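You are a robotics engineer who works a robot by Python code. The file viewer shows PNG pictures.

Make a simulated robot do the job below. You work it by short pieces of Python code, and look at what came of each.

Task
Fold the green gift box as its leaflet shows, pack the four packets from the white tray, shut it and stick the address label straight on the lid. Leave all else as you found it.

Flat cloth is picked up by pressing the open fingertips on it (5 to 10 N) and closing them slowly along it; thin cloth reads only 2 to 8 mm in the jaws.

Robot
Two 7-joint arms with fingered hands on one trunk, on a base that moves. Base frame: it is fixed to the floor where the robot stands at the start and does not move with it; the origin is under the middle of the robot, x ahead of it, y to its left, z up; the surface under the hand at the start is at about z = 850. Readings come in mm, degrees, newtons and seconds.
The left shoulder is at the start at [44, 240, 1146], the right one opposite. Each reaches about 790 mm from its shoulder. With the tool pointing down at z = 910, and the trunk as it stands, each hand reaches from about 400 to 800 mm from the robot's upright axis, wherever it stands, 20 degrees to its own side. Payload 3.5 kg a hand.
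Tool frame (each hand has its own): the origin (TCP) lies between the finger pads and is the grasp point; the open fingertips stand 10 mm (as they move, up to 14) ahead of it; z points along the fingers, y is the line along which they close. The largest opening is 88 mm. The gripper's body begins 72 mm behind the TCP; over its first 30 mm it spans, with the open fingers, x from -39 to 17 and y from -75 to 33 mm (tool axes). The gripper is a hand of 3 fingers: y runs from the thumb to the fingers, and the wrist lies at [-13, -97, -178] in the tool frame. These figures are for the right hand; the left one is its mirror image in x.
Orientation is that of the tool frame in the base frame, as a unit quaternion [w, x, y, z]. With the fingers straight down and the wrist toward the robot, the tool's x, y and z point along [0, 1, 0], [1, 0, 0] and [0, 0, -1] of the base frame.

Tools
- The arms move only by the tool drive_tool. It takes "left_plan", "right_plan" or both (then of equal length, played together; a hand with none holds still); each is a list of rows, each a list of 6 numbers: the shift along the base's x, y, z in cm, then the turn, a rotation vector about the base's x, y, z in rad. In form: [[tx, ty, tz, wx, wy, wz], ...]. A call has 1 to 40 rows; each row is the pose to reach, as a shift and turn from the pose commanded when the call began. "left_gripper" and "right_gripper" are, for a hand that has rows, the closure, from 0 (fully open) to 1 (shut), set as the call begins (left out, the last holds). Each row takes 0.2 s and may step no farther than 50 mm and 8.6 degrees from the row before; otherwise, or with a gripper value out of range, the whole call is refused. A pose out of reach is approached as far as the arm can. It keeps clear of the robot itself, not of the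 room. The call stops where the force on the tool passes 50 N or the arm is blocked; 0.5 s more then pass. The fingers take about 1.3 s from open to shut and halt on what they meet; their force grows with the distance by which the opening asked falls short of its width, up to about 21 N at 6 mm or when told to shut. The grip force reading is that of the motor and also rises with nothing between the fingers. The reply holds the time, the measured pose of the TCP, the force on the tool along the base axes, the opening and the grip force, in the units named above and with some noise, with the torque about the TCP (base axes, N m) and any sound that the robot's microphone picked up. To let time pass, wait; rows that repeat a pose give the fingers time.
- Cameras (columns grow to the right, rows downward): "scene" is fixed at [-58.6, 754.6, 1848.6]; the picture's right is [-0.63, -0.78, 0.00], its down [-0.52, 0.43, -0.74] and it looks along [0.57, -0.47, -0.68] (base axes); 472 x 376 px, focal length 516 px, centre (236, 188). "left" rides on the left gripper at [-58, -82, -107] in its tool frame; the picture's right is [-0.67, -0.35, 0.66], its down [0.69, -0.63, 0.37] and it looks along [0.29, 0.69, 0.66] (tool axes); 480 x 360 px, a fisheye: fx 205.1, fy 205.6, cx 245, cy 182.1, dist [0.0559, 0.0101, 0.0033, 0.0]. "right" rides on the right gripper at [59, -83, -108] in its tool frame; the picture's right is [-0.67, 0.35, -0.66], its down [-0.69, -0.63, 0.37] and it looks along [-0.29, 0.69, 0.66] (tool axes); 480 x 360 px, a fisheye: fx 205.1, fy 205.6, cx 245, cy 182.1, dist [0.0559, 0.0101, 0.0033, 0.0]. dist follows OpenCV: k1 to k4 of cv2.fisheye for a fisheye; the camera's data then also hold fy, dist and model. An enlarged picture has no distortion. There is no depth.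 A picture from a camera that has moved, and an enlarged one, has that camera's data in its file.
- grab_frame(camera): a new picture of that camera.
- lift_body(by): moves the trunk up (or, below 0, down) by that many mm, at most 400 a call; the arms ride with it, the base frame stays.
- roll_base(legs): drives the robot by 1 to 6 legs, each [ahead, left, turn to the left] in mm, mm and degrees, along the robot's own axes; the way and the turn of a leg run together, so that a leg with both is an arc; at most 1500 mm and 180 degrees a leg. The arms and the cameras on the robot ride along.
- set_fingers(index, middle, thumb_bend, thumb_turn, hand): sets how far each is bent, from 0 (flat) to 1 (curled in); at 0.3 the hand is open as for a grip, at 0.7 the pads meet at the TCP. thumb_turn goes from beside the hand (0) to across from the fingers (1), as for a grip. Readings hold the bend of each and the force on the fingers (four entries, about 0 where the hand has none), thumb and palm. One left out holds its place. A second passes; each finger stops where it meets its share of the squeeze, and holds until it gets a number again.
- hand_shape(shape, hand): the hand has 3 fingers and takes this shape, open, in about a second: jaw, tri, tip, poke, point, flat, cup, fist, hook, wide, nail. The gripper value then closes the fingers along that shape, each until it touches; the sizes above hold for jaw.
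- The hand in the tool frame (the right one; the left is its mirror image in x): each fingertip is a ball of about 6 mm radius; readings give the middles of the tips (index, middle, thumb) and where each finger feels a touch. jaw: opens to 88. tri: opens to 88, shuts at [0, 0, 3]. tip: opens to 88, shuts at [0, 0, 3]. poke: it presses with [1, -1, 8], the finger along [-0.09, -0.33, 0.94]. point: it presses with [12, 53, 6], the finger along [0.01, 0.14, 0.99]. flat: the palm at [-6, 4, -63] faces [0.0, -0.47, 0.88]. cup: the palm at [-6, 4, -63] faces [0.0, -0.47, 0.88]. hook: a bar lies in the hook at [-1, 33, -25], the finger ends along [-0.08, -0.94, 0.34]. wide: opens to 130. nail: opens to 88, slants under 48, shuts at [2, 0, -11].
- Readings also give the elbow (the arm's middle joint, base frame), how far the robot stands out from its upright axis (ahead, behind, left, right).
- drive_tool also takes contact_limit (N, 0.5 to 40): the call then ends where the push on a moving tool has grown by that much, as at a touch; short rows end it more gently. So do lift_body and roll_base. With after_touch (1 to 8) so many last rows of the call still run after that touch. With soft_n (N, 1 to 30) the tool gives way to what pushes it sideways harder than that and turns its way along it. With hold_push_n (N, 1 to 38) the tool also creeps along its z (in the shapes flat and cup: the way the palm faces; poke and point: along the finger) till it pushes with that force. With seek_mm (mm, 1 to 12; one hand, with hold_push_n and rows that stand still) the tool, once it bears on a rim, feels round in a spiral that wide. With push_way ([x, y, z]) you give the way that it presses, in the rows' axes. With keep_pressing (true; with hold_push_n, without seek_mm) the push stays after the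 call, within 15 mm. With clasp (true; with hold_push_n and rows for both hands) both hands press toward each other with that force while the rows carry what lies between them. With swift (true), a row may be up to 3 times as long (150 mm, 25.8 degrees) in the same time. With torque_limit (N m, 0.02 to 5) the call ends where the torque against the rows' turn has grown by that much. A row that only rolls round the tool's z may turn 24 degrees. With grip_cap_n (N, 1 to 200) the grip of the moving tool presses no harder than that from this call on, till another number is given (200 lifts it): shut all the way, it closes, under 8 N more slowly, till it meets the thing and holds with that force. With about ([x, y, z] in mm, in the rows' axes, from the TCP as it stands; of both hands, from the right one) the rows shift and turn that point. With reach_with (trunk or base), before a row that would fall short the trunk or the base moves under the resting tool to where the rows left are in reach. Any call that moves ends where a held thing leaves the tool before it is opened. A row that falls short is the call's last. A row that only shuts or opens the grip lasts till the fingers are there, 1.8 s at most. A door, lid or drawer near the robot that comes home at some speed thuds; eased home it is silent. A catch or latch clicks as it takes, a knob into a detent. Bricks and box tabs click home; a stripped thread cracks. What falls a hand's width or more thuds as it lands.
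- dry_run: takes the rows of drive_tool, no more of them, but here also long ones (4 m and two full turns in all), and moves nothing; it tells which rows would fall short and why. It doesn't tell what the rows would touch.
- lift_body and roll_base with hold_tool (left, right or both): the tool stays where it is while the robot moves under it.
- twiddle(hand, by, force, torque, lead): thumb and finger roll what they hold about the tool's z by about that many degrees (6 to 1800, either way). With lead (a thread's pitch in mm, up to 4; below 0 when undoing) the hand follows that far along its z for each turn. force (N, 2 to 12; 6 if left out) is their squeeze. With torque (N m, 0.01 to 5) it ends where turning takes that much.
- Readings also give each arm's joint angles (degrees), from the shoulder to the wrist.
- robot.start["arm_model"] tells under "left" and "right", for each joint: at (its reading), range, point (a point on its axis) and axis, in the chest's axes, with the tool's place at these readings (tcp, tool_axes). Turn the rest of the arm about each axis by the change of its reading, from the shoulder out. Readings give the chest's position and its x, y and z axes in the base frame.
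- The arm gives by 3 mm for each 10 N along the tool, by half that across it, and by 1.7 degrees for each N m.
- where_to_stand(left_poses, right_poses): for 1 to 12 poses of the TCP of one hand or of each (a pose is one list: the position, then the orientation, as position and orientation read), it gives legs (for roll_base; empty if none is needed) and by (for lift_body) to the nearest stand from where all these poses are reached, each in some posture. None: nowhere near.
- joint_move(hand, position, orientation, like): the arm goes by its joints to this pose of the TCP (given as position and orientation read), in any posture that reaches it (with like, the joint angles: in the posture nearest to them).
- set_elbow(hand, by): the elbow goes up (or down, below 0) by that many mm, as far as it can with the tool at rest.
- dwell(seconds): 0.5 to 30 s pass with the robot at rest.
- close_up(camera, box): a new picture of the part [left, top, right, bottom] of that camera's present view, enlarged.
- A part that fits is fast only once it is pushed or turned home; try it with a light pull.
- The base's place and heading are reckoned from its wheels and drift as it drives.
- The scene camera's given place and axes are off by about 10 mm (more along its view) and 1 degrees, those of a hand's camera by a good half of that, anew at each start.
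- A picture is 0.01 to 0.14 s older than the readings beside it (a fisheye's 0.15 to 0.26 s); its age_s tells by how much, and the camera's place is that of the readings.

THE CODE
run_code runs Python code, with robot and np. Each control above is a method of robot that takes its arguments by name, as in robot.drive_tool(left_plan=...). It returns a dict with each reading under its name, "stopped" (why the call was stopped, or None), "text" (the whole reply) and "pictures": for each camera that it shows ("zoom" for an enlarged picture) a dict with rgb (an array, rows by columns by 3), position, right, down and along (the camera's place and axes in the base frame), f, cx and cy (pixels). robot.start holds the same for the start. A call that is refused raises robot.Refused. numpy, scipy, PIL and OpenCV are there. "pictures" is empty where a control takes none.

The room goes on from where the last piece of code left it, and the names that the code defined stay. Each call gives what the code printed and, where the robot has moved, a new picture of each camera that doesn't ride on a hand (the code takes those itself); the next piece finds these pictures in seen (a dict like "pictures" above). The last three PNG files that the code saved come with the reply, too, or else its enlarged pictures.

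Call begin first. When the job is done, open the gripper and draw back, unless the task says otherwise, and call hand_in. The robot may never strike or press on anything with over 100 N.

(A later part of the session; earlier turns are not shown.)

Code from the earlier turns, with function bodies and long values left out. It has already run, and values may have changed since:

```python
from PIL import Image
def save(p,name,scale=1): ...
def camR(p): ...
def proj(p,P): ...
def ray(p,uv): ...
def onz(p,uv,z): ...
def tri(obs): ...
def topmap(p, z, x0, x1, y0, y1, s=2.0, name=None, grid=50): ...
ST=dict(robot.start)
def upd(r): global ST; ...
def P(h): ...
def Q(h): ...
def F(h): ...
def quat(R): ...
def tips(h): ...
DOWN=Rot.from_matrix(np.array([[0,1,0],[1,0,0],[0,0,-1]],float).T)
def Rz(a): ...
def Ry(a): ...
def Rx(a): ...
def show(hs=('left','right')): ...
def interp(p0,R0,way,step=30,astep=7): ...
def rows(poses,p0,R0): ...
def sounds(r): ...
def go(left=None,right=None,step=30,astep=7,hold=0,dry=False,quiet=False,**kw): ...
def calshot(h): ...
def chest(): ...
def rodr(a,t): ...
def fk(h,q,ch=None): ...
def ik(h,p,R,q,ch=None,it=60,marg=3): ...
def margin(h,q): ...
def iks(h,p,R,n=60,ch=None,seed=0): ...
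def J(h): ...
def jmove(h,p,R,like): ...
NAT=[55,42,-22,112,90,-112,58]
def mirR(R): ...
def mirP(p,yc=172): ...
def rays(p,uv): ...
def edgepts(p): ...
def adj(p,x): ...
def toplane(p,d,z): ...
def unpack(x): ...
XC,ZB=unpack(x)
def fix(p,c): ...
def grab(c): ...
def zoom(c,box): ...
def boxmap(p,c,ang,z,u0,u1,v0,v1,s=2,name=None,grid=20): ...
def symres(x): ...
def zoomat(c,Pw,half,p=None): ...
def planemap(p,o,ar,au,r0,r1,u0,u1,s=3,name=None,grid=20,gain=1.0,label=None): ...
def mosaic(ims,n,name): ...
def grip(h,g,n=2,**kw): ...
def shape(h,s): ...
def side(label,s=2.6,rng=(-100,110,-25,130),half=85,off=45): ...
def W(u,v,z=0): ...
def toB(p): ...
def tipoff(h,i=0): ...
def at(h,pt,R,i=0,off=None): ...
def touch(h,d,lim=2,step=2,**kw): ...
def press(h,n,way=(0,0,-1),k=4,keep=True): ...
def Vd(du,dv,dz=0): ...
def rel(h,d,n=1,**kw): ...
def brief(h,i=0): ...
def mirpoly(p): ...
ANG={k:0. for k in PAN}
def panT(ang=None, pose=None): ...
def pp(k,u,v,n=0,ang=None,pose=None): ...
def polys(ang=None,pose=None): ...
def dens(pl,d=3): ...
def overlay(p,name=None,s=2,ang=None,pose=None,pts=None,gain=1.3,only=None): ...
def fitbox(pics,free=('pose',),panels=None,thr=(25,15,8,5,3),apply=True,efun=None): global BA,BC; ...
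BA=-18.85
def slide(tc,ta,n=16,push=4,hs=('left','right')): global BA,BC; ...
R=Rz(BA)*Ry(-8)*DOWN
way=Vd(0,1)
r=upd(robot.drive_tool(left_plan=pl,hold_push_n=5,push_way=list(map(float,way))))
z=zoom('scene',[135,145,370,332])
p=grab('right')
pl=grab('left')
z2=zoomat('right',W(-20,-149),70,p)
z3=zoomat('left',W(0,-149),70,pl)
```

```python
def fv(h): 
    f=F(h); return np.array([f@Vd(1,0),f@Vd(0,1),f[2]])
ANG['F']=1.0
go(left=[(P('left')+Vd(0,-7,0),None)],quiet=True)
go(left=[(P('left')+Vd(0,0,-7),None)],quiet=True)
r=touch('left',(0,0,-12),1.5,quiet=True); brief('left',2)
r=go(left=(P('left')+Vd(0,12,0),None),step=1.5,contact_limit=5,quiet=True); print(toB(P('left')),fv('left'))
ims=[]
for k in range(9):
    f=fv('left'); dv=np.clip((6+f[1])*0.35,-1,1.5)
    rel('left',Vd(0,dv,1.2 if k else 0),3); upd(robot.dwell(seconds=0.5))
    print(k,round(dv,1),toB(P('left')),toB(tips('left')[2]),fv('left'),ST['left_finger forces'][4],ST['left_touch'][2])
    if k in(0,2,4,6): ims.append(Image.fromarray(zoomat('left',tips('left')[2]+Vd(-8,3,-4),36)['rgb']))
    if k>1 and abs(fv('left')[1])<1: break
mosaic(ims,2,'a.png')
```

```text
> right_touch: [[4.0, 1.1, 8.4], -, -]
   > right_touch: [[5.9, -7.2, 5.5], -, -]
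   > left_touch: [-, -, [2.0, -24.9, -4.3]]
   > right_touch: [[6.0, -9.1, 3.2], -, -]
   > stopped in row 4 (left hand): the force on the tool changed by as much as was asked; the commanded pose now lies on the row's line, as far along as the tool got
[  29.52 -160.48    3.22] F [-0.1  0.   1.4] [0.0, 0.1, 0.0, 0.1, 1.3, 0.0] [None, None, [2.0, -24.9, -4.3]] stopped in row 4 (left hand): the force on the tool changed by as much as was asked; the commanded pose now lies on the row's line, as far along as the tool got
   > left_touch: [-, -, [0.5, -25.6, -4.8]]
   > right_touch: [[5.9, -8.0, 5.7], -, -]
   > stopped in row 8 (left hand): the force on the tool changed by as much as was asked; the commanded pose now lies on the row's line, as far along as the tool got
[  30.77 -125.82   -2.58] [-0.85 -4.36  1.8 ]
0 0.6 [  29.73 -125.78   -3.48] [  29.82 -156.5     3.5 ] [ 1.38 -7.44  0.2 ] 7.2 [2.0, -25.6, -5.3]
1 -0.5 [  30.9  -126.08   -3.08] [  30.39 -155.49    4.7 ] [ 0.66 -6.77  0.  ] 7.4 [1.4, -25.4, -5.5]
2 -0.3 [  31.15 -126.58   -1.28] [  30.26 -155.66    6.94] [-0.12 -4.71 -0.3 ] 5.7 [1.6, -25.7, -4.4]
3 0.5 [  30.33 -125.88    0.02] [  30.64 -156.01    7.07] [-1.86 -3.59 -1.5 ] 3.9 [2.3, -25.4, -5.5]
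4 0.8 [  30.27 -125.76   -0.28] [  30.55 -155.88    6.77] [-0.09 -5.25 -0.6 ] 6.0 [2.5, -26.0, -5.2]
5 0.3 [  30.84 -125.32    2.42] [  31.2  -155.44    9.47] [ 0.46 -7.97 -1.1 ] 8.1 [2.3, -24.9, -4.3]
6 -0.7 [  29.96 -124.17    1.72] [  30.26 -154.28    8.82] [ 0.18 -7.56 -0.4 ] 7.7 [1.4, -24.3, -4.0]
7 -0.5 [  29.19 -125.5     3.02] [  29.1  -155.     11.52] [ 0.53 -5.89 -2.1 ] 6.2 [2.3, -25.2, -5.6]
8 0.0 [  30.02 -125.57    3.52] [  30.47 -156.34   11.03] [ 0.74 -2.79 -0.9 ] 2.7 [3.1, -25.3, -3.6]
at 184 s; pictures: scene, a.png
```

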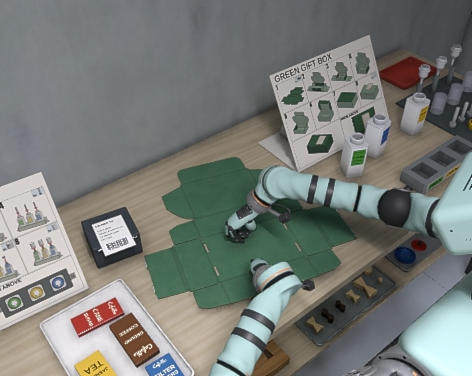

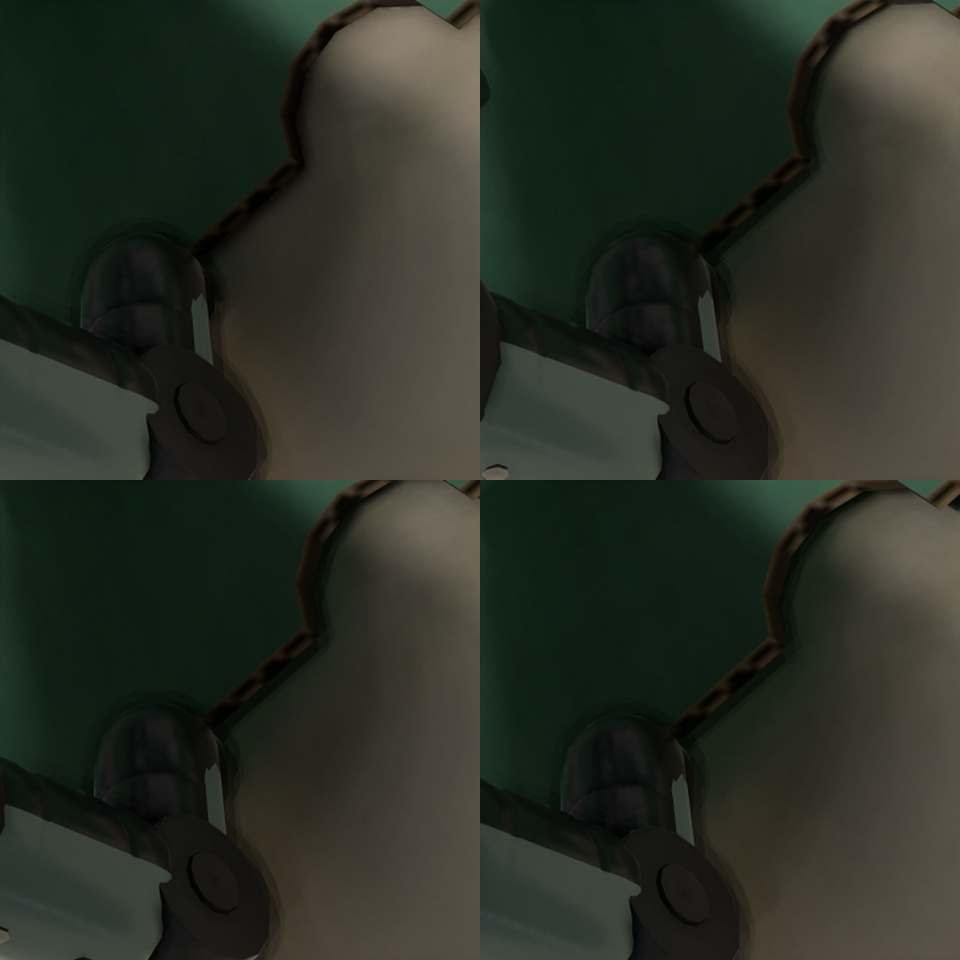

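```python
brief('right'); print(ST['right_fingertips'])
def arc_lift(h,fi,inw,r0,z0,z1,dz=2.0,ft=7,verbose=True):
    # inw: unit vector toward the hinge; r0: panel length
    z=z0; idx={0:0,1:1,2:4}[fi]
    while z<z1:
        f=ST[h+'_finger forces'][idx]
        th=np.arcsin(min(z/r0,.99)); th2=np.arcsin(min((z+dz)/r0,.99))
        c=np.clip((ft-f)*0.15,-0.5,0.8); rad=inw*np.cos(th)-np.array([0,0,np.sin(th)])
        rel(h,inw*r0*(np.cos(th)-np.cos(th2))+np.array([0,0,dz])+c*rad,2); z+=dz
        if verbose: print(round(z,1),toB(tips(h)[fi]),fv(h),ST[h+'_finger forces'][idx])
        if ST[h+'_finger forces'][idx]<0.4: print('lost'); return False
    return True
rel('left',Vd(0,0.7,0),2); print(ST['left_finger forces'])
arc_lift('left',2,Vd(0,1),73,9,33)
p=grab('right'); save(p,'a.png',1.5); save(zoomat('left',tips('left')[2]+Vd(-8,3,-4),50),'b.png',1.5)
```

```text
[19.01 18.31  5.8 ] F [ 2.6  0.1 12.7] [13.5, 0.1, 0.0, 0.0, 0.0, 0.0] [[7.1, -8.3, 4.4], None, None] None
[[3.9, -7.8, -1.5], [-7.2, -2.8, -38.9], [5.1, -3.0, -35.5]]
[0.1, 0.0, 0.1, 0.1, 4.5, 0.0]
11.0 [  29.92 -154.58   12.05] [ 0.79 -5.76 -1.2 ] 5.4
13.0 [  29.69 -152.9    13.5 ] [ 0.02 -7.4  -1.  ] 7.2
15.0 [  30.66 -154.47   18.59] [ 1.31 -8.26 -1.  ] 8.3
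17.0 [  29.58 -153.95   18.26] [-0.04 -6.32 -1.6 ] 6.2
19.0 [  31.2  -150.43   24.49] [-0.54 -0.03  0.3 ] 0.0
lost
at 188 s; pictures: scene, a.png, b.png
```

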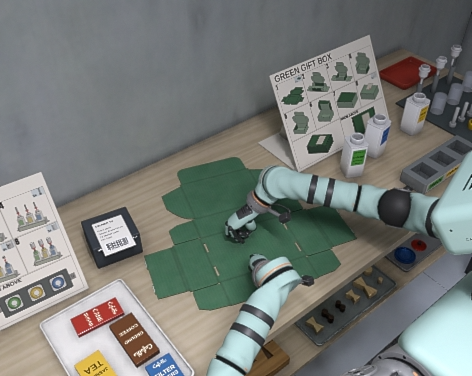

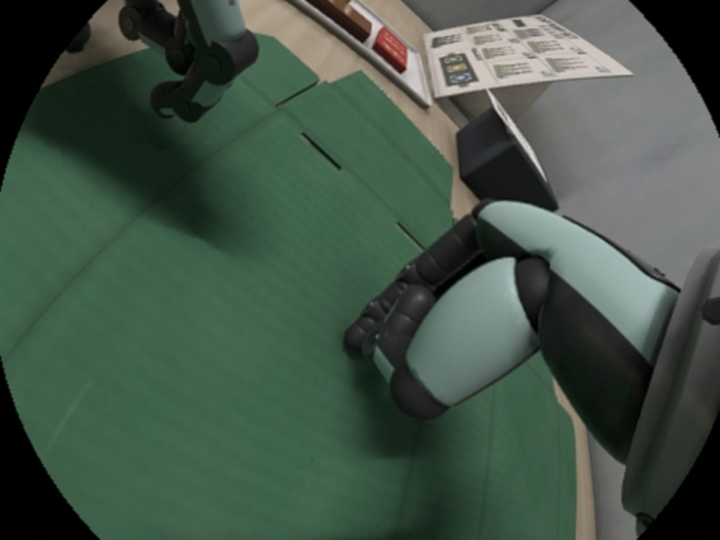

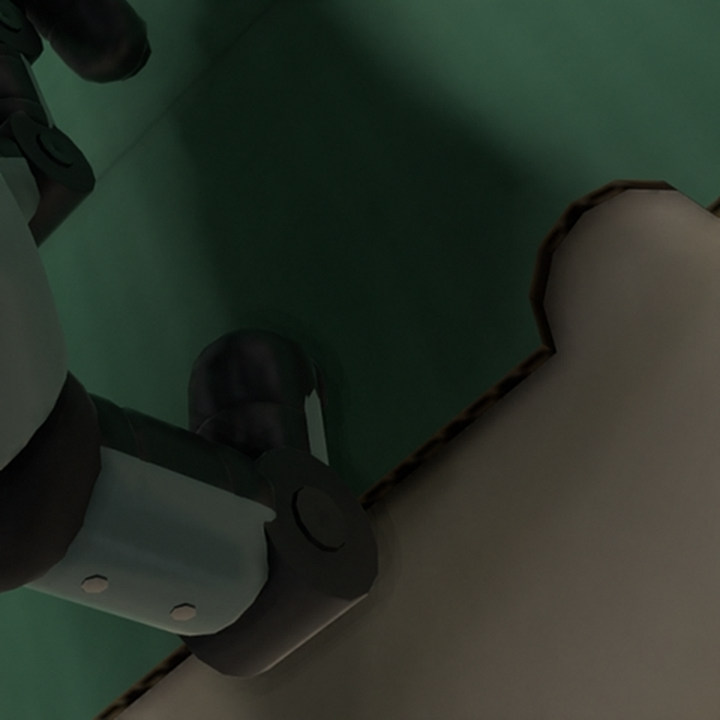

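```python
go(left=[(P('left')+Vd(0,-14,0),None)],quiet=True)
go(right=(P('right')+[0,0,20],None),quiet=True)
shape('right','jaw'); grip('right',1.0,grip_cap_n=200)
z=zoom('scene',[135,145,370,332]); fitbox([z],panels=['L','T','wl','wr','Sl','Sr','Il','Ir','eBl','eBr'],thr=(8,5,3))
R=Rz(65)*DOWN
go(right=[(W(30,25,16),R)],quiet=True)
touch('right',(0,0,-15),2,quiet=True); press('right',20,k=6); print(ST['right_fingertips'])
R=Rz(BA)*Ry(-6)*DOWN
go(left=[at('left',W(30,-163,10),R,2)],quiet=True)
r=touch('left',(0,0,-12),1.5,quiet=True); brief('left',2)
save(zoomat('left',tips('left')[2]+Vd(-8,3,-4),50),'b.png',1.5)
```

```text
> right_touch: [[6.2, -9.1, 5.5], -, -]
fit [600.63 170.76 -18.69] med 0.21 794 []
   > stopped in row 5 (right hand): the force on the tool changed by as much as was asked; the commanded pose now lies on the row's line, as far along as the tool got
   > right_touch: [[8.2, 30.0, 10.9], -, -]
right p [633.2 191.8 864.6] z [ 0.01  0.03 -1.  ] y [0.42 0.91 0.03] F [-0.5 -2.1 19.1] w 14.1 ff [20.1, 0.0, 0.0, 0.0, 0.1, 0.1] j [74, 14, -40, 45, 91, -71, -16]
[[3.4, 25.7, 6.0], [-8.2, -6.5, -1.0], [3.3, 19.9, -8.2]]
   > right_touch: [[8.1, 29.5, 10.2], -, -]
   > left_touch: [-, -, [2.7, -25.2, -4.2]]
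   > right_touch: [[8.5, 30.1, 10.7], -, -]
   > stopped in row 5 (left hand): the force on the tool changed by as much as was asked; the commanded pose now lies on the row's line, as far along as the tool got
[  29.46 -163.53    2.67] F [-0.8 -0.3 -0.1] [0.1, 0.0, 0.0, 0.1, 0.7, 0.0] [None, None, [2.7, -25.2, -4.2]] stopped in row 5 (left hand): the force on the tool changed by as much as was asked; the commanded pose now lies on the row's line, as far along as the tool got
at 203 s; pictures: scene, b.png
```

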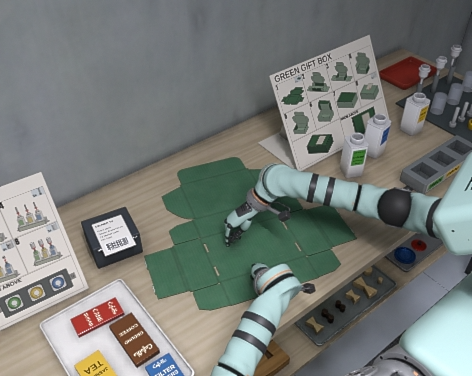

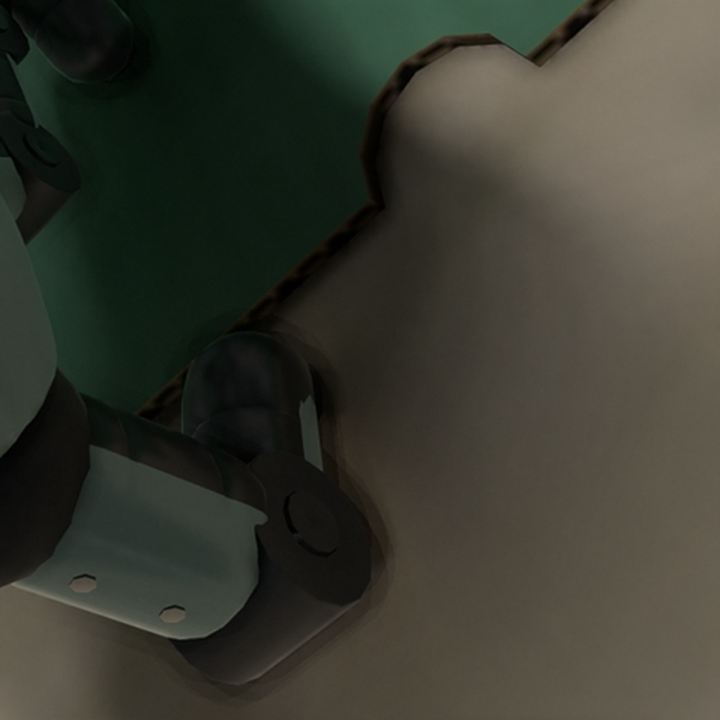

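```python
r=go(left=(P('left')+Vd(0,16,0),None),step=1.5,contact_limit=5,quiet=True); print(toB(P('left')),toB(tips('left')[2]),fv('left'))
arc_lift('left',2,Vd(0,1),73,3,40,ft=9)
brief('right'); print(ST['right_fingertips'])
p=grab('right'); save(p,'a.png',1.5); save(zoomat('left',tips('left')[2]+Vd(-8,3,-4),50),'b.png',1.5)
```

```text
> left_touch: [-, -, [-0.3, -25.1, -5.8]]
   > right_touch: [[8.4, 30.5, 10.9], -, -]
   > stopped in row 8 (left hand): the force on the tool changed by as much as was asked; the commanded pose now lies on the row's line, as far along as the tool got
[  31.03 -125.28   -5.08] [  30.14 -154.83    4.37] [ 0.94 -1.27  2.5 ]
5.0 [  31.37 -155.65    4.57] [-0.58 -1.39 -0.4 ] 2.3
7.0 [  29.71 -153.99    6.59] [ 0.14 -4.59 -0.8 ] 4.2
9.0 [  30.18 -154.15    7.89] [ 0.88 -7.69  0.  ] 7.7
11.0 [  30.9  -152.75    9.73] [-0.35 -7.59 -0.3 ] 8.3
13.0 [  31.84 -150.87   12.83] [-0.38  0.44  0.2 ] 0.1
lost
[58.17 23.91  6.01] F [ 1.8 -2.5 20.3] [19.6, 0.0, 0.0, 0.1, 0.0, 0.1] [[6.8, 30.2, 11.7], None, None] None
[[3.9, 27.6, 6.0], [-8.2, -6.5, -1.0], [3.3, 19.9, -8.2]]
at 212 s; pictures: scene, a.png, b.png
```

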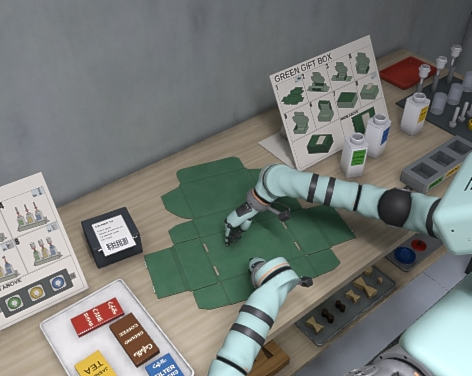

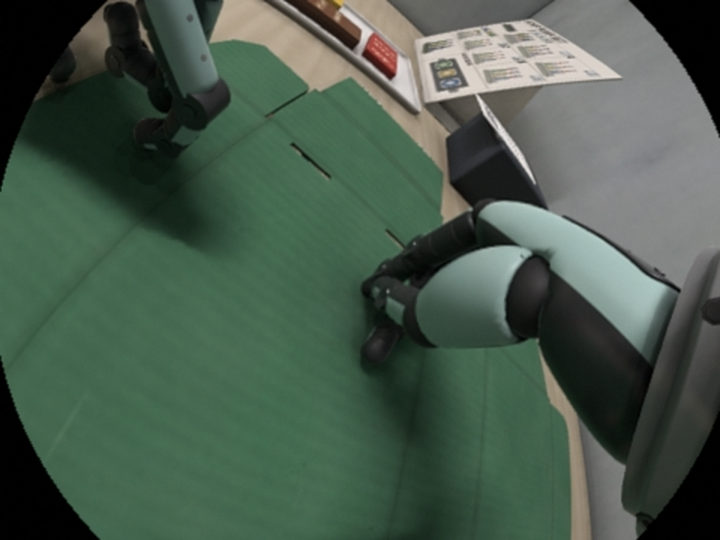

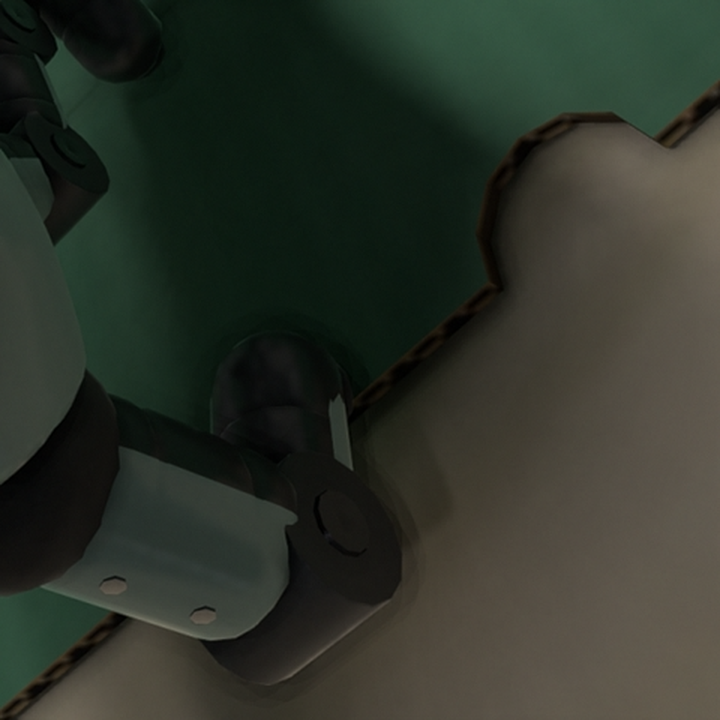

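```python
go(left=[(P('left')+Vd(0,-9,0),None)],quiet=True)
r=touch('left',(0,0,-16),1.5,quiet=True); brief('left',2)
r=go(left=(P('left')+Vd(0,16,0),None),step=1.5,contact_limit=5,quiet=True); print(toB(P('left')),toB(tips('left')[2]),fv('left'))
for k in range(6):
    f=ST['left_finger forces'][4]
    if f>9.5: break
    rel('left',Vd(0,np.clip((11-f)*0.2,0.3,1.0),0),2); print(toB(tips('left')[2]),fv('left'),ST['left_finger forces'][4])
im0=Image.fromarray(zoomat('left',tips('left')[2]+Vd(-8,3,-4),36)['rgb'])
def arcrows(inw,r0,a0,a1,n,extra=0):
    o=[]
    for a in np.radians(np.linspace(a0,a1,n+1)[1:]):
        f=(np.degrees(a)-a0)/(a1-a0); r=r0-extra*f
        d=inw*(r0*np.cos(np.radians(a0))-r*np.cos(a))+np.array([0,0,r*np.sin(a)-r0*np.sin(np.radians(a0))])
        o.append([*map(float,d/10),0,0,0])
    return o
r=upd(robot.drive_tool(left_plan=arcrows(Vd(0,1),73,2,34,12,extra=1.0))); print(toB(tips('left')[2]),fv('left'),ST['left_finger forces'],ST['stopped'])
mosaic([im0,Image.fromarray(zoomat('left',tips('left')[2]+Vd(-8,3,-4),36)['rgb'])],2,'a.png')
```

```text
> right_touch: [[6.7, 30.5, 10.1], -, -]
   > left_touch: [-, -, [2.0, -25.0, -4.3]]
   > right_touch: [[6.9, 30.7, 11.4], -, -]
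   > stopped in row 6 (left hand): the force on the tool changed by as much as was asked; the commanded pose now lies on the row's line, as far along as the tool got
[  30.02 -161.06    4.87] F [-0.3 -0.6  0.9] [0.0, 0.1, 0.0, 0.0, 0.3, 0.0] [None, None, [2.0, -25.0, -4.3]] stopped in row 6 (left hand): the force on the tool changed by as much as was asked; the commanded pose now lies on the row's line, as far along as the tool got
   > left_touch: [-, -, [1.4, -24.5, -5.9]]
   > right_touch: [[6.8, 31.0, 10.9], -, -]
   > stopped in row 7 (left hand): the force on the tool changed by as much as was asked; the commanded pose now lies on the row's line, as far along as the tool got
[  30.92 -122.5    -4.08] [  30.52 -152.3     3.32] [ 0.4 -3.2  1.5]
[  31.5  -152.82    3.34] [-0.15 -4.49  2.3 ] 4.9
[  32.66 -154.69    2.04] [-1.61 -6.95  0.3 ] 7.4
[  30.27 -152.66    4.06] [ 0.88 -8.95  2.  ] 10.5
[  30.44 -135.86   41.84] [0.73 0.6  0.3 ] [0.0, 0.1, 0.1, 0.0, 0.0, 0.0] None
at 224 s; pictures: scene, a.png
```

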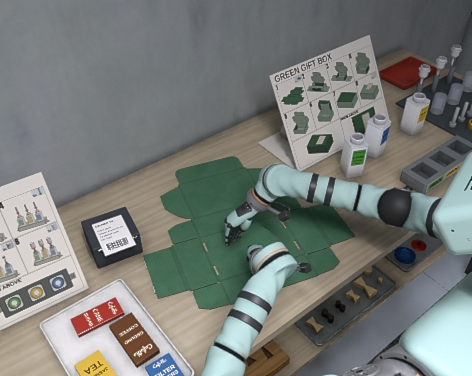

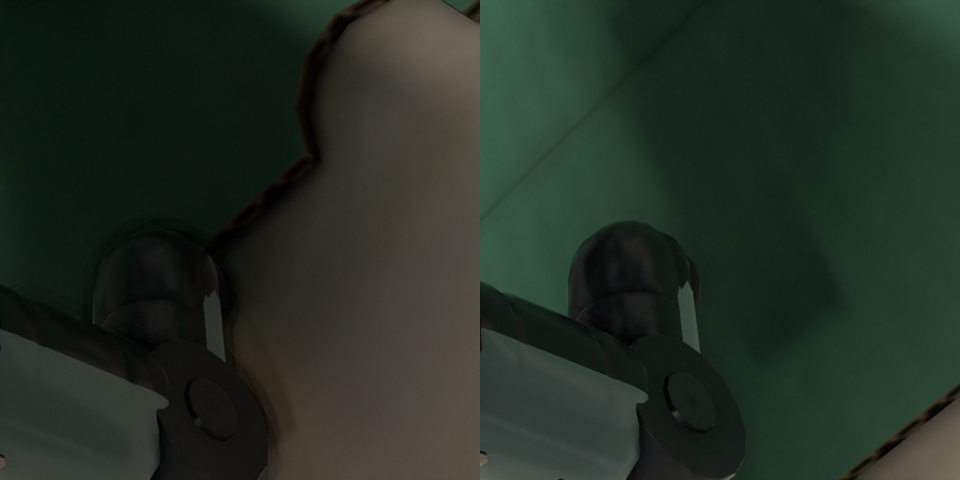

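```python
go(right=(P('right')+[0,0,40],None),left=(P('left')+[0,0,40],None),quiet=True)
shape('right','nail'); grip('right',0.5)
go(left=((470,400,1000),Rz(-20)*DOWN),right=((500,-30,980),Rz(0)*DOWN))
z=zoom('scene',[135,145,370,332]); fitbox([z],panels=['L','T','wl','wr','Sl','Sr','Il','Ir','eBl','eBr'],thr=(8,5,3))
S1=grab('scene'); topmap(S1,ZB-1.8,330,1000,-350,750,1.2,'a.png',grid=50)
topmap(grab('left'),ZB-1.8,330,900,100,750,1.5,'b.png',grid=50)
```

```text
left p [ 470.8  398.1 1000.3] z [ 0.  0. -1.] y [ 0.94 -0.34  0.  ] F [-0.4  0.5  0.8] w 43.2 ff [0.1, 0.1, 0.0, 0.0, 0.1, 0.1] j [44, 66, -19, 127, 94, -101, 68]
right p [498.9 -32.1 979.6] z [ 0. -0. -1.] y [ 1. -0.  0.] F [ 0.2  0.4 -0.3] w 44.2 ff [0.1, 0.0, 0.1, 0.1, 0.0, 0.1] j [59, 63, -40, 123, 85, -108, 98]
fit [605.05 170.39 -18.01] med 0.24 957 []
at 233 s; pictures: scene, a.png, b.png
```

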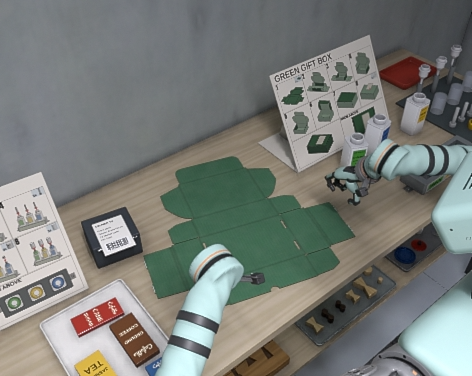

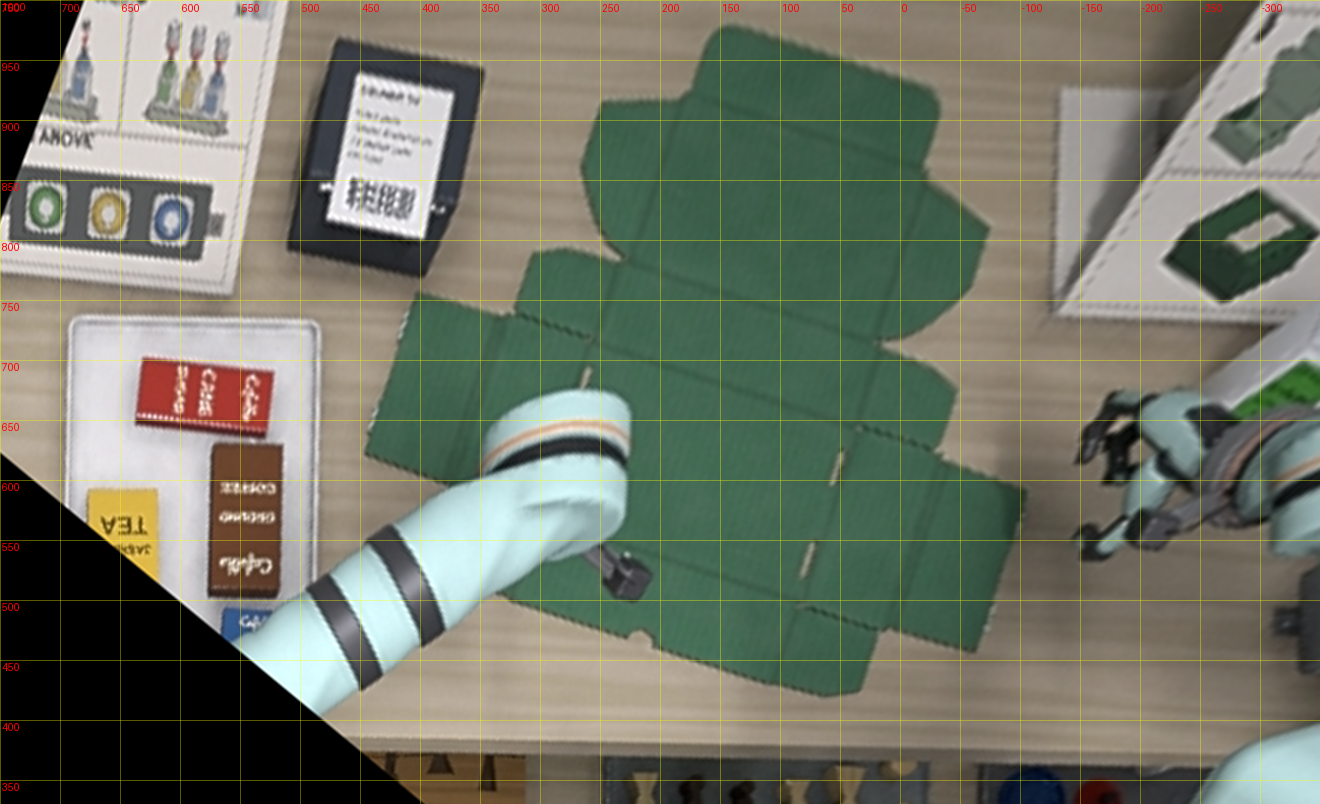

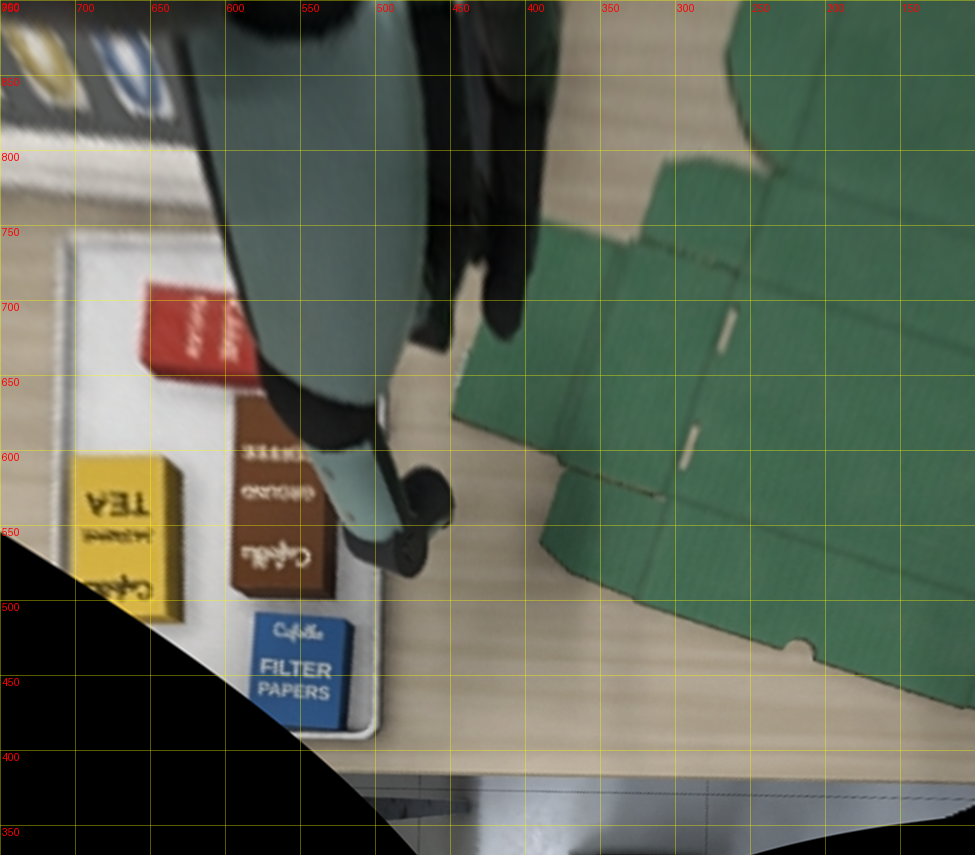

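```python
R=Rz(BA)*Ry(9)*DOWN
go(left=[at('left',W(207,88,110),R,0),at('left',W(207,88,40),R,0)],right=[at('right',W(-215,88,110),R,0),at('right',W(-215,88,40),R,0)],dry=True)
go(left=[at('left',W(207,88,110),R,0),at('left',W(207,88,40),R,0)],right=[at('right',W(-215,88,110),R,0),at('right',W(-215,88,40),R,0)])
go(left=[at('left',W(207,88,13),R,0)],right=[at('right',W(-215,88,13),R,0)])
for h in('left','right'):
    touch(h,(0,0,-14),1.5,quiet=True); brief(h,0); print(toB(tips(h)[2]))
mosaic([Image.fromarray(zoomat(h,tips(h)[0],60)['rgb']) for h in('left','right')],2,'a.png')
```

```text
every row is in reach
left fingertips at the last pose, as now bent (base frame): [[751.0, 341.0, 894.0], [729.0, 357.0, 928.0], [698.0, 359.0, 905.0]]
right fingertips at the last pose, as now bent (base frame): [[623.0, -61.0, 895.0], [595.0, -60.0, 928.0], [569.0, -43.0, 904.0]]
left p [725.3 349.5 889.7] z [-0.15  0.05 -0.99] y [ 0.94 -0.31 -0.16] F [-0.2  0.8  0.6] w 43.2 ff [0.0, 0.0, 0.0, 0.0, 0.0, 0.1] j [84, 20, -33, 18, 75, -72, 9]
right p [595.2 -53.2 887.4] z [-0.16  0.05 -0.99] y [ 0.94 -0.3  -0.16] F [ 0.5 -0.5 -0.1] w 44.2 ff [0.1, 0.0, 0.0, 0.0, 0.0, 0.0] j [62, 49, -47, 90, 78, -102, 96]
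   > left hand out of reach, approached as far as the arm can: row 1 (row 1: the arm is stretched; short by 10.0 mm and 0.0 degrees)
left p [723.  351.  868.6] z [-0.14  0.05 -0.99] y [ 0.94 -0.31 -0.15] F [ 0.6  1.3 -0.5] w 43.2 ff [0.0, 0.0, 0.1, 0.0, 0.0, 0.0] j [85, 18, -32, 11, 73, -67, 4]
right p [592.5 -50.9 861.3] z [-0.14  0.04 -0.99] y [ 0.94 -0.31 -0.15] F [-0.6  1.   0.1] w 44.2 ff [0.1, 0.0, 0.1, 0.0, 0.0, 0.0] j [60, 47, -48, 89, 73, -99, 96]
[207.13  83.98   7.91] F [0.9 0.1 0.2] [0.0, 0.0, 0.0, 0.0, 0.1, 0.1] [None, None, [2.9, -26.4, -5.2]] None
[206.92  27.15  17.96]
   > right_touch: [[2.8, 26.0, -4.2], -, -]
   > stopped in row 7 (right hand): the force on the tool changed by as much as was asked; the commanded pose now lies on the row's line, as far along as the tool got
[-213.27   87.31    2.65] F [0.5 0.1 2.2] [1.5, 0.0, 0.0, 0.0, 0.0, 0.0] [[2.8, 26.0, -4.2], None, None] stopped in row 7 (right hand): the force on the tool changed by as much as was asked; the commanded pose now lies on the row's line, as far along as the tool got
[-213.83   31.38   11.38]
at 242 s; pictures: scene, a.png
```

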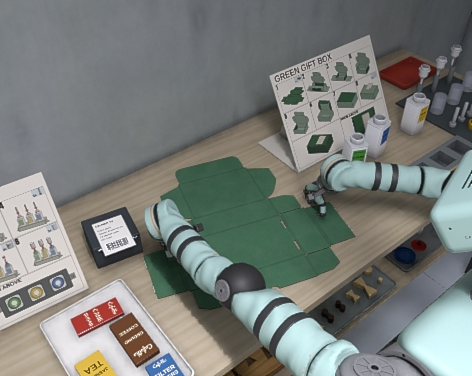

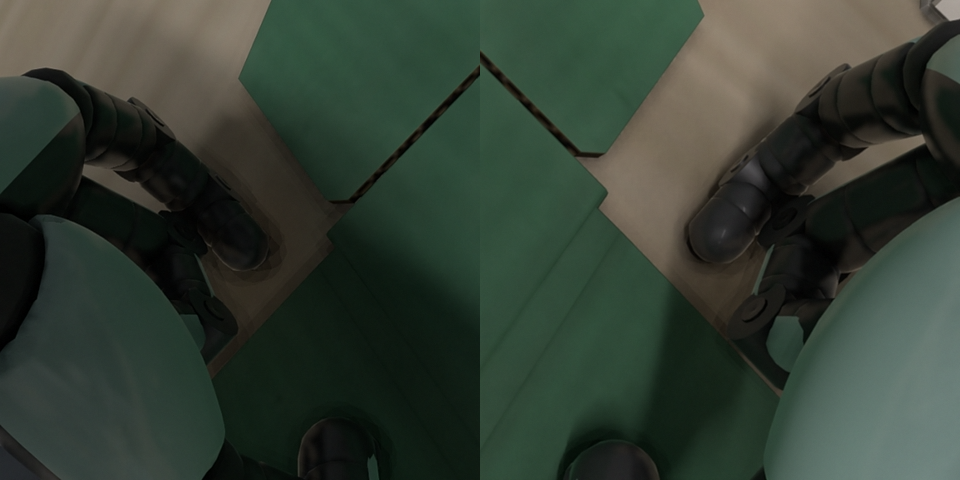

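```python
rel('right',(0,0,6),2); 
r=upd(robot.lift_body(by=-60,hold_tool='both')); sounds(r); show(); print(ST['chest position'],ST['chest axes'],ST['trunk travel left (down, up)'])
for h in('left','right'):
    touch(h,(0,0,-14),1.5,quiet=True); brief(h,0); print(toB(tips(h)[2]))
```

```text
left p [718.  350.9 856.5] z [-0.14  0.05 -0.99] y [ 0.94 -0.31 -0.15] F [ 0.1 -0.1 -0.4] w 43.2 ff [0.0, 0.0, 0.0, 0.1, 0.0, 0.0] j [74, 20, -5, 51, 57, -98, 25]
right p [593.2 -52.5 856.3] z [-0.14  0.04 -0.99] y [ 0.94 -0.31 -0.15] F [0.1 0.7 0. ] w 43.7 ff [0.0, 0.1, 0.0, 0.0, 0.1, 0.0] j [67, 54, -45, 99, 84, -110, 104]
[40.2, 169.5, 1085.4] [[0.9753, -0.0019, -0.221], [0.0021, 1.0, 0.0004], [0.221, -0.0009, 0.9753]] [-165.0, 289.0]
   > stopped in row 5 (left hand): the force on the tool changed by as much as was asked; the commanded pose now lies on the row's line, as far along as the tool got
[207.94  80.57   1.97] F [ 0.2 -0.8  0.2] [0.1, 0.0, 0.1, 0.0, 0.1, 0.0] [None, None, [2.9, -26.4, -5.2]] stopped in row 5 (left hand): the force on the tool changed by as much as was asked; the commanded pose now lies on the row's line, as far along as the tool got
[207.32  24.18  12.26]
   > right_touch: [[3.4, 26.0, -3.2], -, -]
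   > stopped in row 5 (right hand): the force on the tool changed by as much as was asked; the commanded pose now lies on the row's line, as far along as the tool got
[-215.87   87.05    3.63] F [-0.2 -0.2 -0.7] [0.5, 0.1, 0.1, 0.1, 0.0, 0.0] [[3.4, 26.0, -3.2], None, None] stopped in row 5 (right hand): the force on the tool changed by as much as was asked; the commanded pose now lies on the row's line, as far along as the tool got
[-215.54   31.62   12.28]
at 247 s; pictures: scene
```

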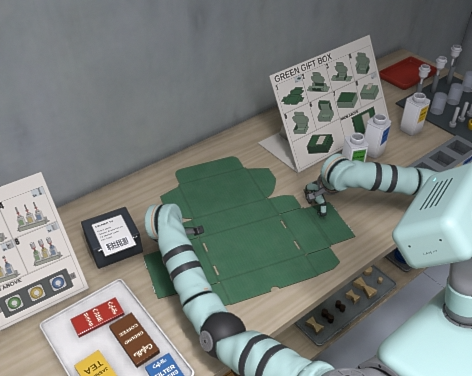

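```python
rel('right',Vd(0,-7),3)
r=upd(robot.drive_tool(left_plan=[[0]*6]*3,right_plan=[[0]*6]*3,hold_push_n=2,push_way=[0,0,-1])); show()
n=24; pl={'left':[],'right':[]}; c0=W(0,80); c=c0.copy(); 
for i in range(1,n+1):
    a=BA+(0-BA)*(i-.5)/n; c=c-99/n*np.array([np.cos(np.radians(a)),np.sin(np.radians(a)),0]); da=(0-BA)*i/n
    for h in pl:
        t=P(h); d=c+Rz(da).apply(t-c0)-t; pl[h].append([float(d[0]/10),float(d[1]/10),0,0,0,float(np.radians(da))])
print(c)
r=upd(robot.drive_tool(left_plan=pl['left'],right_plan=pl['right'],hold_push_n=2,push_way=[0,0,-1])); sounds(r); show()
BC=c[:2]-[80,0]; BA=0
z=zoom('scene',[125,155,380,355]); fitbox([z],thr=(30,25,15,8,5,3)); overlay(z,'a.png',2)
```

```text
left p [718.5 351.6 850. ] z [-0.14  0.05 -0.99] y [ 0.94 -0.31 -0.15] F [0.4 0.1 2.3] w 44.5 ff [2.3, 0.0, 0.0, 0.1, 0.1, 0.0] j [74, 20, -6, 50, 56, -97, 24]
right p [588.1 -50.5 850.2] z [-0.14  0.04 -0.99] y [ 0.94 -0.31 -0.15] F [0.3 1.1 2.4] w 43.5 ff [2.3, 0.1, 0.0, 0.0, 0.0, 0.0] j [66, 54, -45, 100, 83, -110, 105]
[583.75 161.09 853.28]
   > left_touch: [[-3.1, 24.8, -5.1], -, -]
   > right_touch: [[1.3, 25.5, -4.9], -, -]
left p [554.7 368.1 849.8] z [-0.15  0.   -0.99] y [ 0.99  0.   -0.15] F [-0.2  0.4  2.9] w 43.9 ff [2.4, 0.0, 0.0, 0.1, 0.0, 0.1] j [46, 12, 2, 108, 65, -144, 70]
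right p [555.8 -52.6 850.4] z [-0.15 -0.   -0.99] y [ 0.99 -0.01 -0.15] F [ 0.4 -0.3  1.4] w 44.3 ff [1.3, 0.0, 0.1, 0.0, 0.0, 0.0] j [60, 60, -41, 109, 83, -101, 85]
fit [508.7  162.38  -0.31] med 0.24 933 []
at 254 s; pictures: scene, a.png
```

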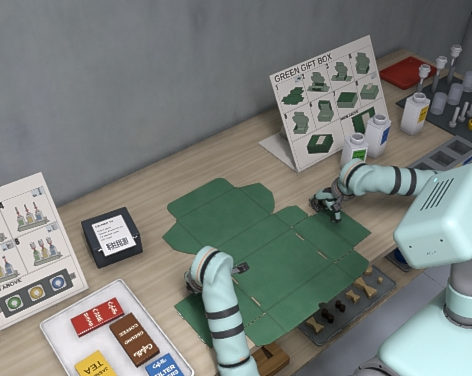

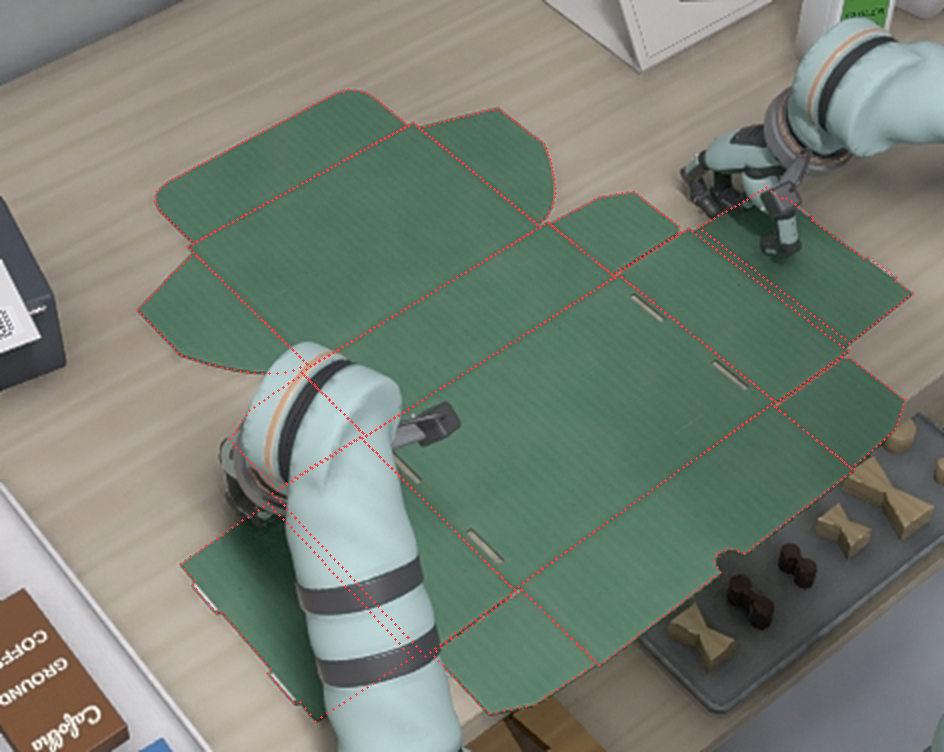

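```python
print(ST['left_elbow'],ST['right_elbow'])
go(left=(P('left')+[0,0,70],None),right=(P('right')+[0,0,70],None),quiet=True)
r=upd(robot.lift_body(by=50,hold_tool='both')); sounds(r)
r=upd(robot.set_elbow(hand='left',by=90)); show(); print(ST['left_elbow'],ST['chest position'])
shape('right','poke'); upd(robot.set_fingers(index=0.5,hand='right')); print(ST['right_fingertips'])
shape('left','flat'); print(ST['left_fingertips'])
for dx in(0,-60,-120):
    c,Rc=chest(); ch=(c+[dx,0,0],Rc)
    for yaw in(-30,-45,-60):
        for tilt in(0,-15):
            R=Rz(yaw)*Ry(tilt)*DOWN; p,_=at('left',W(45,-138,-12),R,1)
            q,e=ik('left',p,R,NAT,ch); print(dx,yaw,tilt,q.round(),round(e,1),fk('left',q,ch)[2][3].round())
```

```text
[280.4, 441.9, 847.3] [296.1, -277.9, 997.1]
left p [556.6 368.8 919. ] z [-0.15  0.01 -0.99] y [ 0.99  0.   -0.15] F [-1.5  0.4  0.3] w 43.9 ff [0.0, 0.0, 0.0, 0.0, 0.1, 0.0] j [55, 46, -32, 103, 82, -114, 84]
right p [555.5 -54.  918.3] z [-0.15 -0.   -0.99] y [ 0.99 -0.01 -0.15] F [-0.5 -0.8  0.5] w 43.9 ff [0.0, 0.0, 0.0, 0.0, 0.1, 0.0] j [60, 57, -42, 103, 84, -100, 82]
[292.4, 577.9, 1018.6] [20.3, 169.0, 1139.5]
[[4.4, 16.9, 6.2], [-6.8, -3.0, -40.4], [6.6, -1.1, -34.1]]
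[[-9.4, 77.5, -16.8], [8.9, 82.5, -10.8], [-42.2, 43.2, -37.5]]
0 -30 0 [ -14.  -20.  -27.  141.   24. -116.   10.] 92.0 [-21. 292. 867.]
0 -30 -15 [-33. -20. -24. 141.  28. -76. -21.] 5.7 [-94. 287. 901.]
0 -45 0 [  -6.  -20.  -12.  141.   51. -131.    5.] 49.0 [ 16. 300. 856.]
0 -45 -15 [-17.  -5. -14. 141.  52. -91. -12.] 0.3 [-47. 375. 853.]
0 -60 0 [ 15.  37. -27. 139.  73. -98.  27.] 0.0 [126. 574. 890.]
0 -60 -15 [  0.  34. -21. 136.  67. -72.  -0.] 0.0 [ 48. 568. 879.]
-60 -30 0 [  26.   34.  -43.  137.   52. -108.   72.] 0.0 [121. 546. 892.]
-60 -30 -15 [  9.  31. -41. 137.  24. -79.  51.] 0.0 [ 32. 546. 868.]
-60 -45 0 [  22.   34.  -32.  134.   63. -100.   44.] 0.0 [102. 556. 890.]
-60 -45 -15 [  7.  31. -27. 133.  47. -71.  21.] 0.3 [ 21. 552. 870.]
-60 -60 0 [ 23.  35. -25. 128.  77. -97.  22.] 0.2 [107. 561. 895.]
-60 -60 -15 [ 10.  32. -20. 126.  72. -74.  -2.] 0.0 [ 42. 558. 875.]
-120 -30 0 [  31.   31.  -38.  127.   56. -103.   63.] 0.2 [ 87. 532. 898.]
-120 -30 -15 [ 16.  28. -35. 127.  31. -77.  45.] 0.2 [ 10. 529. 866.]
-120 -45 0 [ 29.  32. -29. 123.  66. -96.  38.] 0.1 [ 77. 541. 897.]
-120 -45 -15 [ 16.  29. -25. 123.  53. -71.  17.] 0.0 [  9. 539. 871.]
-120 -60 0 [ 30.  33. -24. 116.  80. -95.  16.] 0.2 [ 86. 545. 905.]
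-120 -60 -15 [ 19.  30. -19. 114.  77. -74.  -5.] 0.0 [ 31. 544. 880.]
at 262 s; pictures: scene
```

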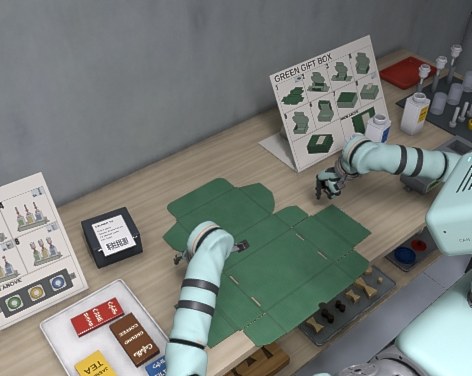

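```python
_fix0=fix
SCT=[0.0,np.zeros(3)]
def fix(p,c):
    q=_fix0(p,c)
    if c=='scene':
        R=Rz(SCT[0]).as_matrix(); q['position']=R@q['position']+SCT[1]
        for k in('right','down','along'): q[k]=R@q[k]
    return q
def rereg(panels=None,box=[125,155,380,355]):
    global BC,BA
    xs=fitbox([zoom('scene',box)],panels=panels,thr=(15,8,5,3))
    xh=fitbox([grab('left'),grab('right')],panels=panels,thr=(15,8,5,3))
    da=xh[2]-xs[2]; R=Rz(da).as_matrix(); t=np.r_[xh[:2],0]-R@np.r_[xs[:2],0]
    SCT[0]+=da; SCT[1]=R@SCT[1]+t; print('scene shift',xh[:3]-xs[:3])
go(left=((520,330,1000),Rz(-45)*DOWN),right=((520,-10,1000),Rz(45)*DOWN),quiet=True)
upd(robot.dwell(seconds=0.5))
print('before'); fitbox([grab('left')],apply=False,thr=(8,5,3)); fitbox([grab('right')],apply=False,thr=(8,5,3))
r=upd(robot.roll_base(legs=[[-90,0,0]])); sounds(r); print(ST['robot x, y, heading']); upd(robot.dwell(seconds=0.5))
fitbox([grab('left')],apply=False,thr=(8,5,3)); fitbox([grab('right')],apply=False,thr=(8,5,3))
rereg(); show()
```

```text
before
fit [507.98 162.23  -0.27] med 0.38 536 []
fit [507.83 162.82  -0.31] med 0.34 655 []
[-90.4, 169.8, -0.4]
fit [507.03 164.34  -0.38] med 0.49 453 []
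fit [507.63 161.29  -0.46] med 0.29 462 []
fit [508.25 162.27  -0.32] med 0.27 1122 []
fit [507.18 163.06  -0.39] med 0.61 891 []
scene shift [-1.07  0.79 -0.08]
left p [430.2 330.7 999.9] z [-0.  0. -1.] y [ 0.7  -0.71 -0.  ] F [-0.6 -0.2 -0.2] w 0.1 ff [0.0, 0.1, 0.0, 0.0, 0.0, 0.1] j [56, 49, -21, 110, 101, -105, 40]
right p [ 428.9  -11.2 1000.9] z [ 0.  0. -1.] y [0.71 0.7  0.  ] F [-0.1  1.2 -0.5] w 31.9 ff [0.0, 0.0, 0.0, 0.0, 0.0, 0.1] j [59, 61, -30, 110, 103, -90, 35]
at 267 s; pictures: scene, 346_zoom.png
```

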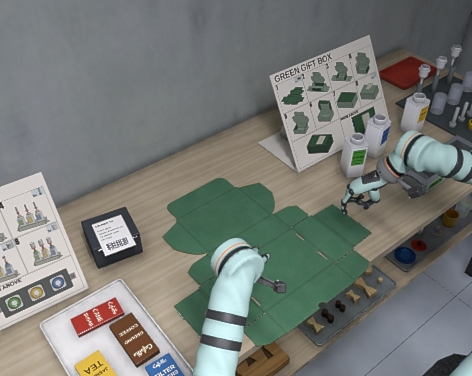

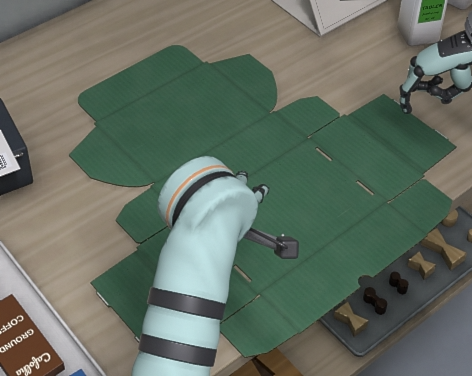

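```python
R=Rz(75)*DOWN
go(right=[at('right',W(-10,-3,60),R),at('right',W(-10,-3,14),R)],quiet=True)
touch('right',(0,0,-15),2,quiet=True); press('right',11,k=5); print(ST['right_fingertips'])
RL=Rz(-40)*Ry(-12)*DOWN; print(ST['left_fingertips'])
go(left=[at('left',W(40,-175,70),RL,1),at('left',W(40,-175,-17),RL,1)])
go(left=[at('left',W(40,-140,-15),RL,1)],contact_limit=3); print([toB(t) for t in tips('left')],ST['left_elbow'])
save(grab('left'),'a.png',1.5)
```

```text
> stopped in row 6 (right hand): the force on the tool changed by as much as was asked; the commanded pose now lies on the row's line, as far along as the tool got
   > right_touch: [[9.1, 29.5, 9.0], -, -]
right p [502.8 126.  861.4] z [-0.    0.01 -1.  ] y [0.26 0.97 0.01] F [ 0.2 -1.3  9.8] w 31.1 ff [10.1, 0.1, 0.1, 0.1, 0.0, 0.0] j [65, 27, -38, 67, 100, -83, -15]
[[6.2, 29.7, 2.1], [-6.8, -3.0, -40.4], [6.0, -1.0, -34.7]]
[[-9.5, 80.8, -20.1], [8.7, 86.8, -13.0], [-34.3, 46.4, -38.8]]
   > left hand out of reach, approached as far as the arm can: row 8 (row 8: joint 4 at its end (1 is at the shoulder); short by 23.0 mm and 1.0 degrees)
   > right_touch: [[9.0, 30.1, 8.6], -, -]
left p [282.1 261.3 903.3] z [ 0.14 -0.12 -0.98] y [ 0.74 -0.64  0.19] F [-0.5 -0.5 -0.3] w 0.1 ff [0.1, 0.0, 0.0, 0.0, 0.0, 0.1] j [17, 17, -17, 144, 66, -117, 43]
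   > left_touch: [-, [8.9, 86.9, -10.7], -]
   > right_touch: [[8.9, 29.9, 9.2], -, -]
   > stopped in row 4 (left hand): the force on the tool changed by as much as was asked; the commanded pose now lies on the row's line, as far along as the tool got
left p [294.9 250.7 825.4] z [ 0.16 -0.13 -0.98] y [ 0.75 -0.62  0.21] F [-0.2  0.6  0.6] w 0.1 ff [0.1, 0.6, 0.0, 0.0, 0.1, 0.0] j [7, 16, -22, 134, 47, -90, 22]
STOPPED: stopped in row 4 (left hand): the force on the tool changed by as much as was asked; the commanded pose now lies on the row's line, as far along as the tool got
[array([  30.8, -160.7,    9.4]), array([  40.07, -142.94,    4.46]), array([  35.86, -205.65,   19.55])] [-10.3, 482.9, 842.3]
at 280 s; pictures: scene, a.png
```

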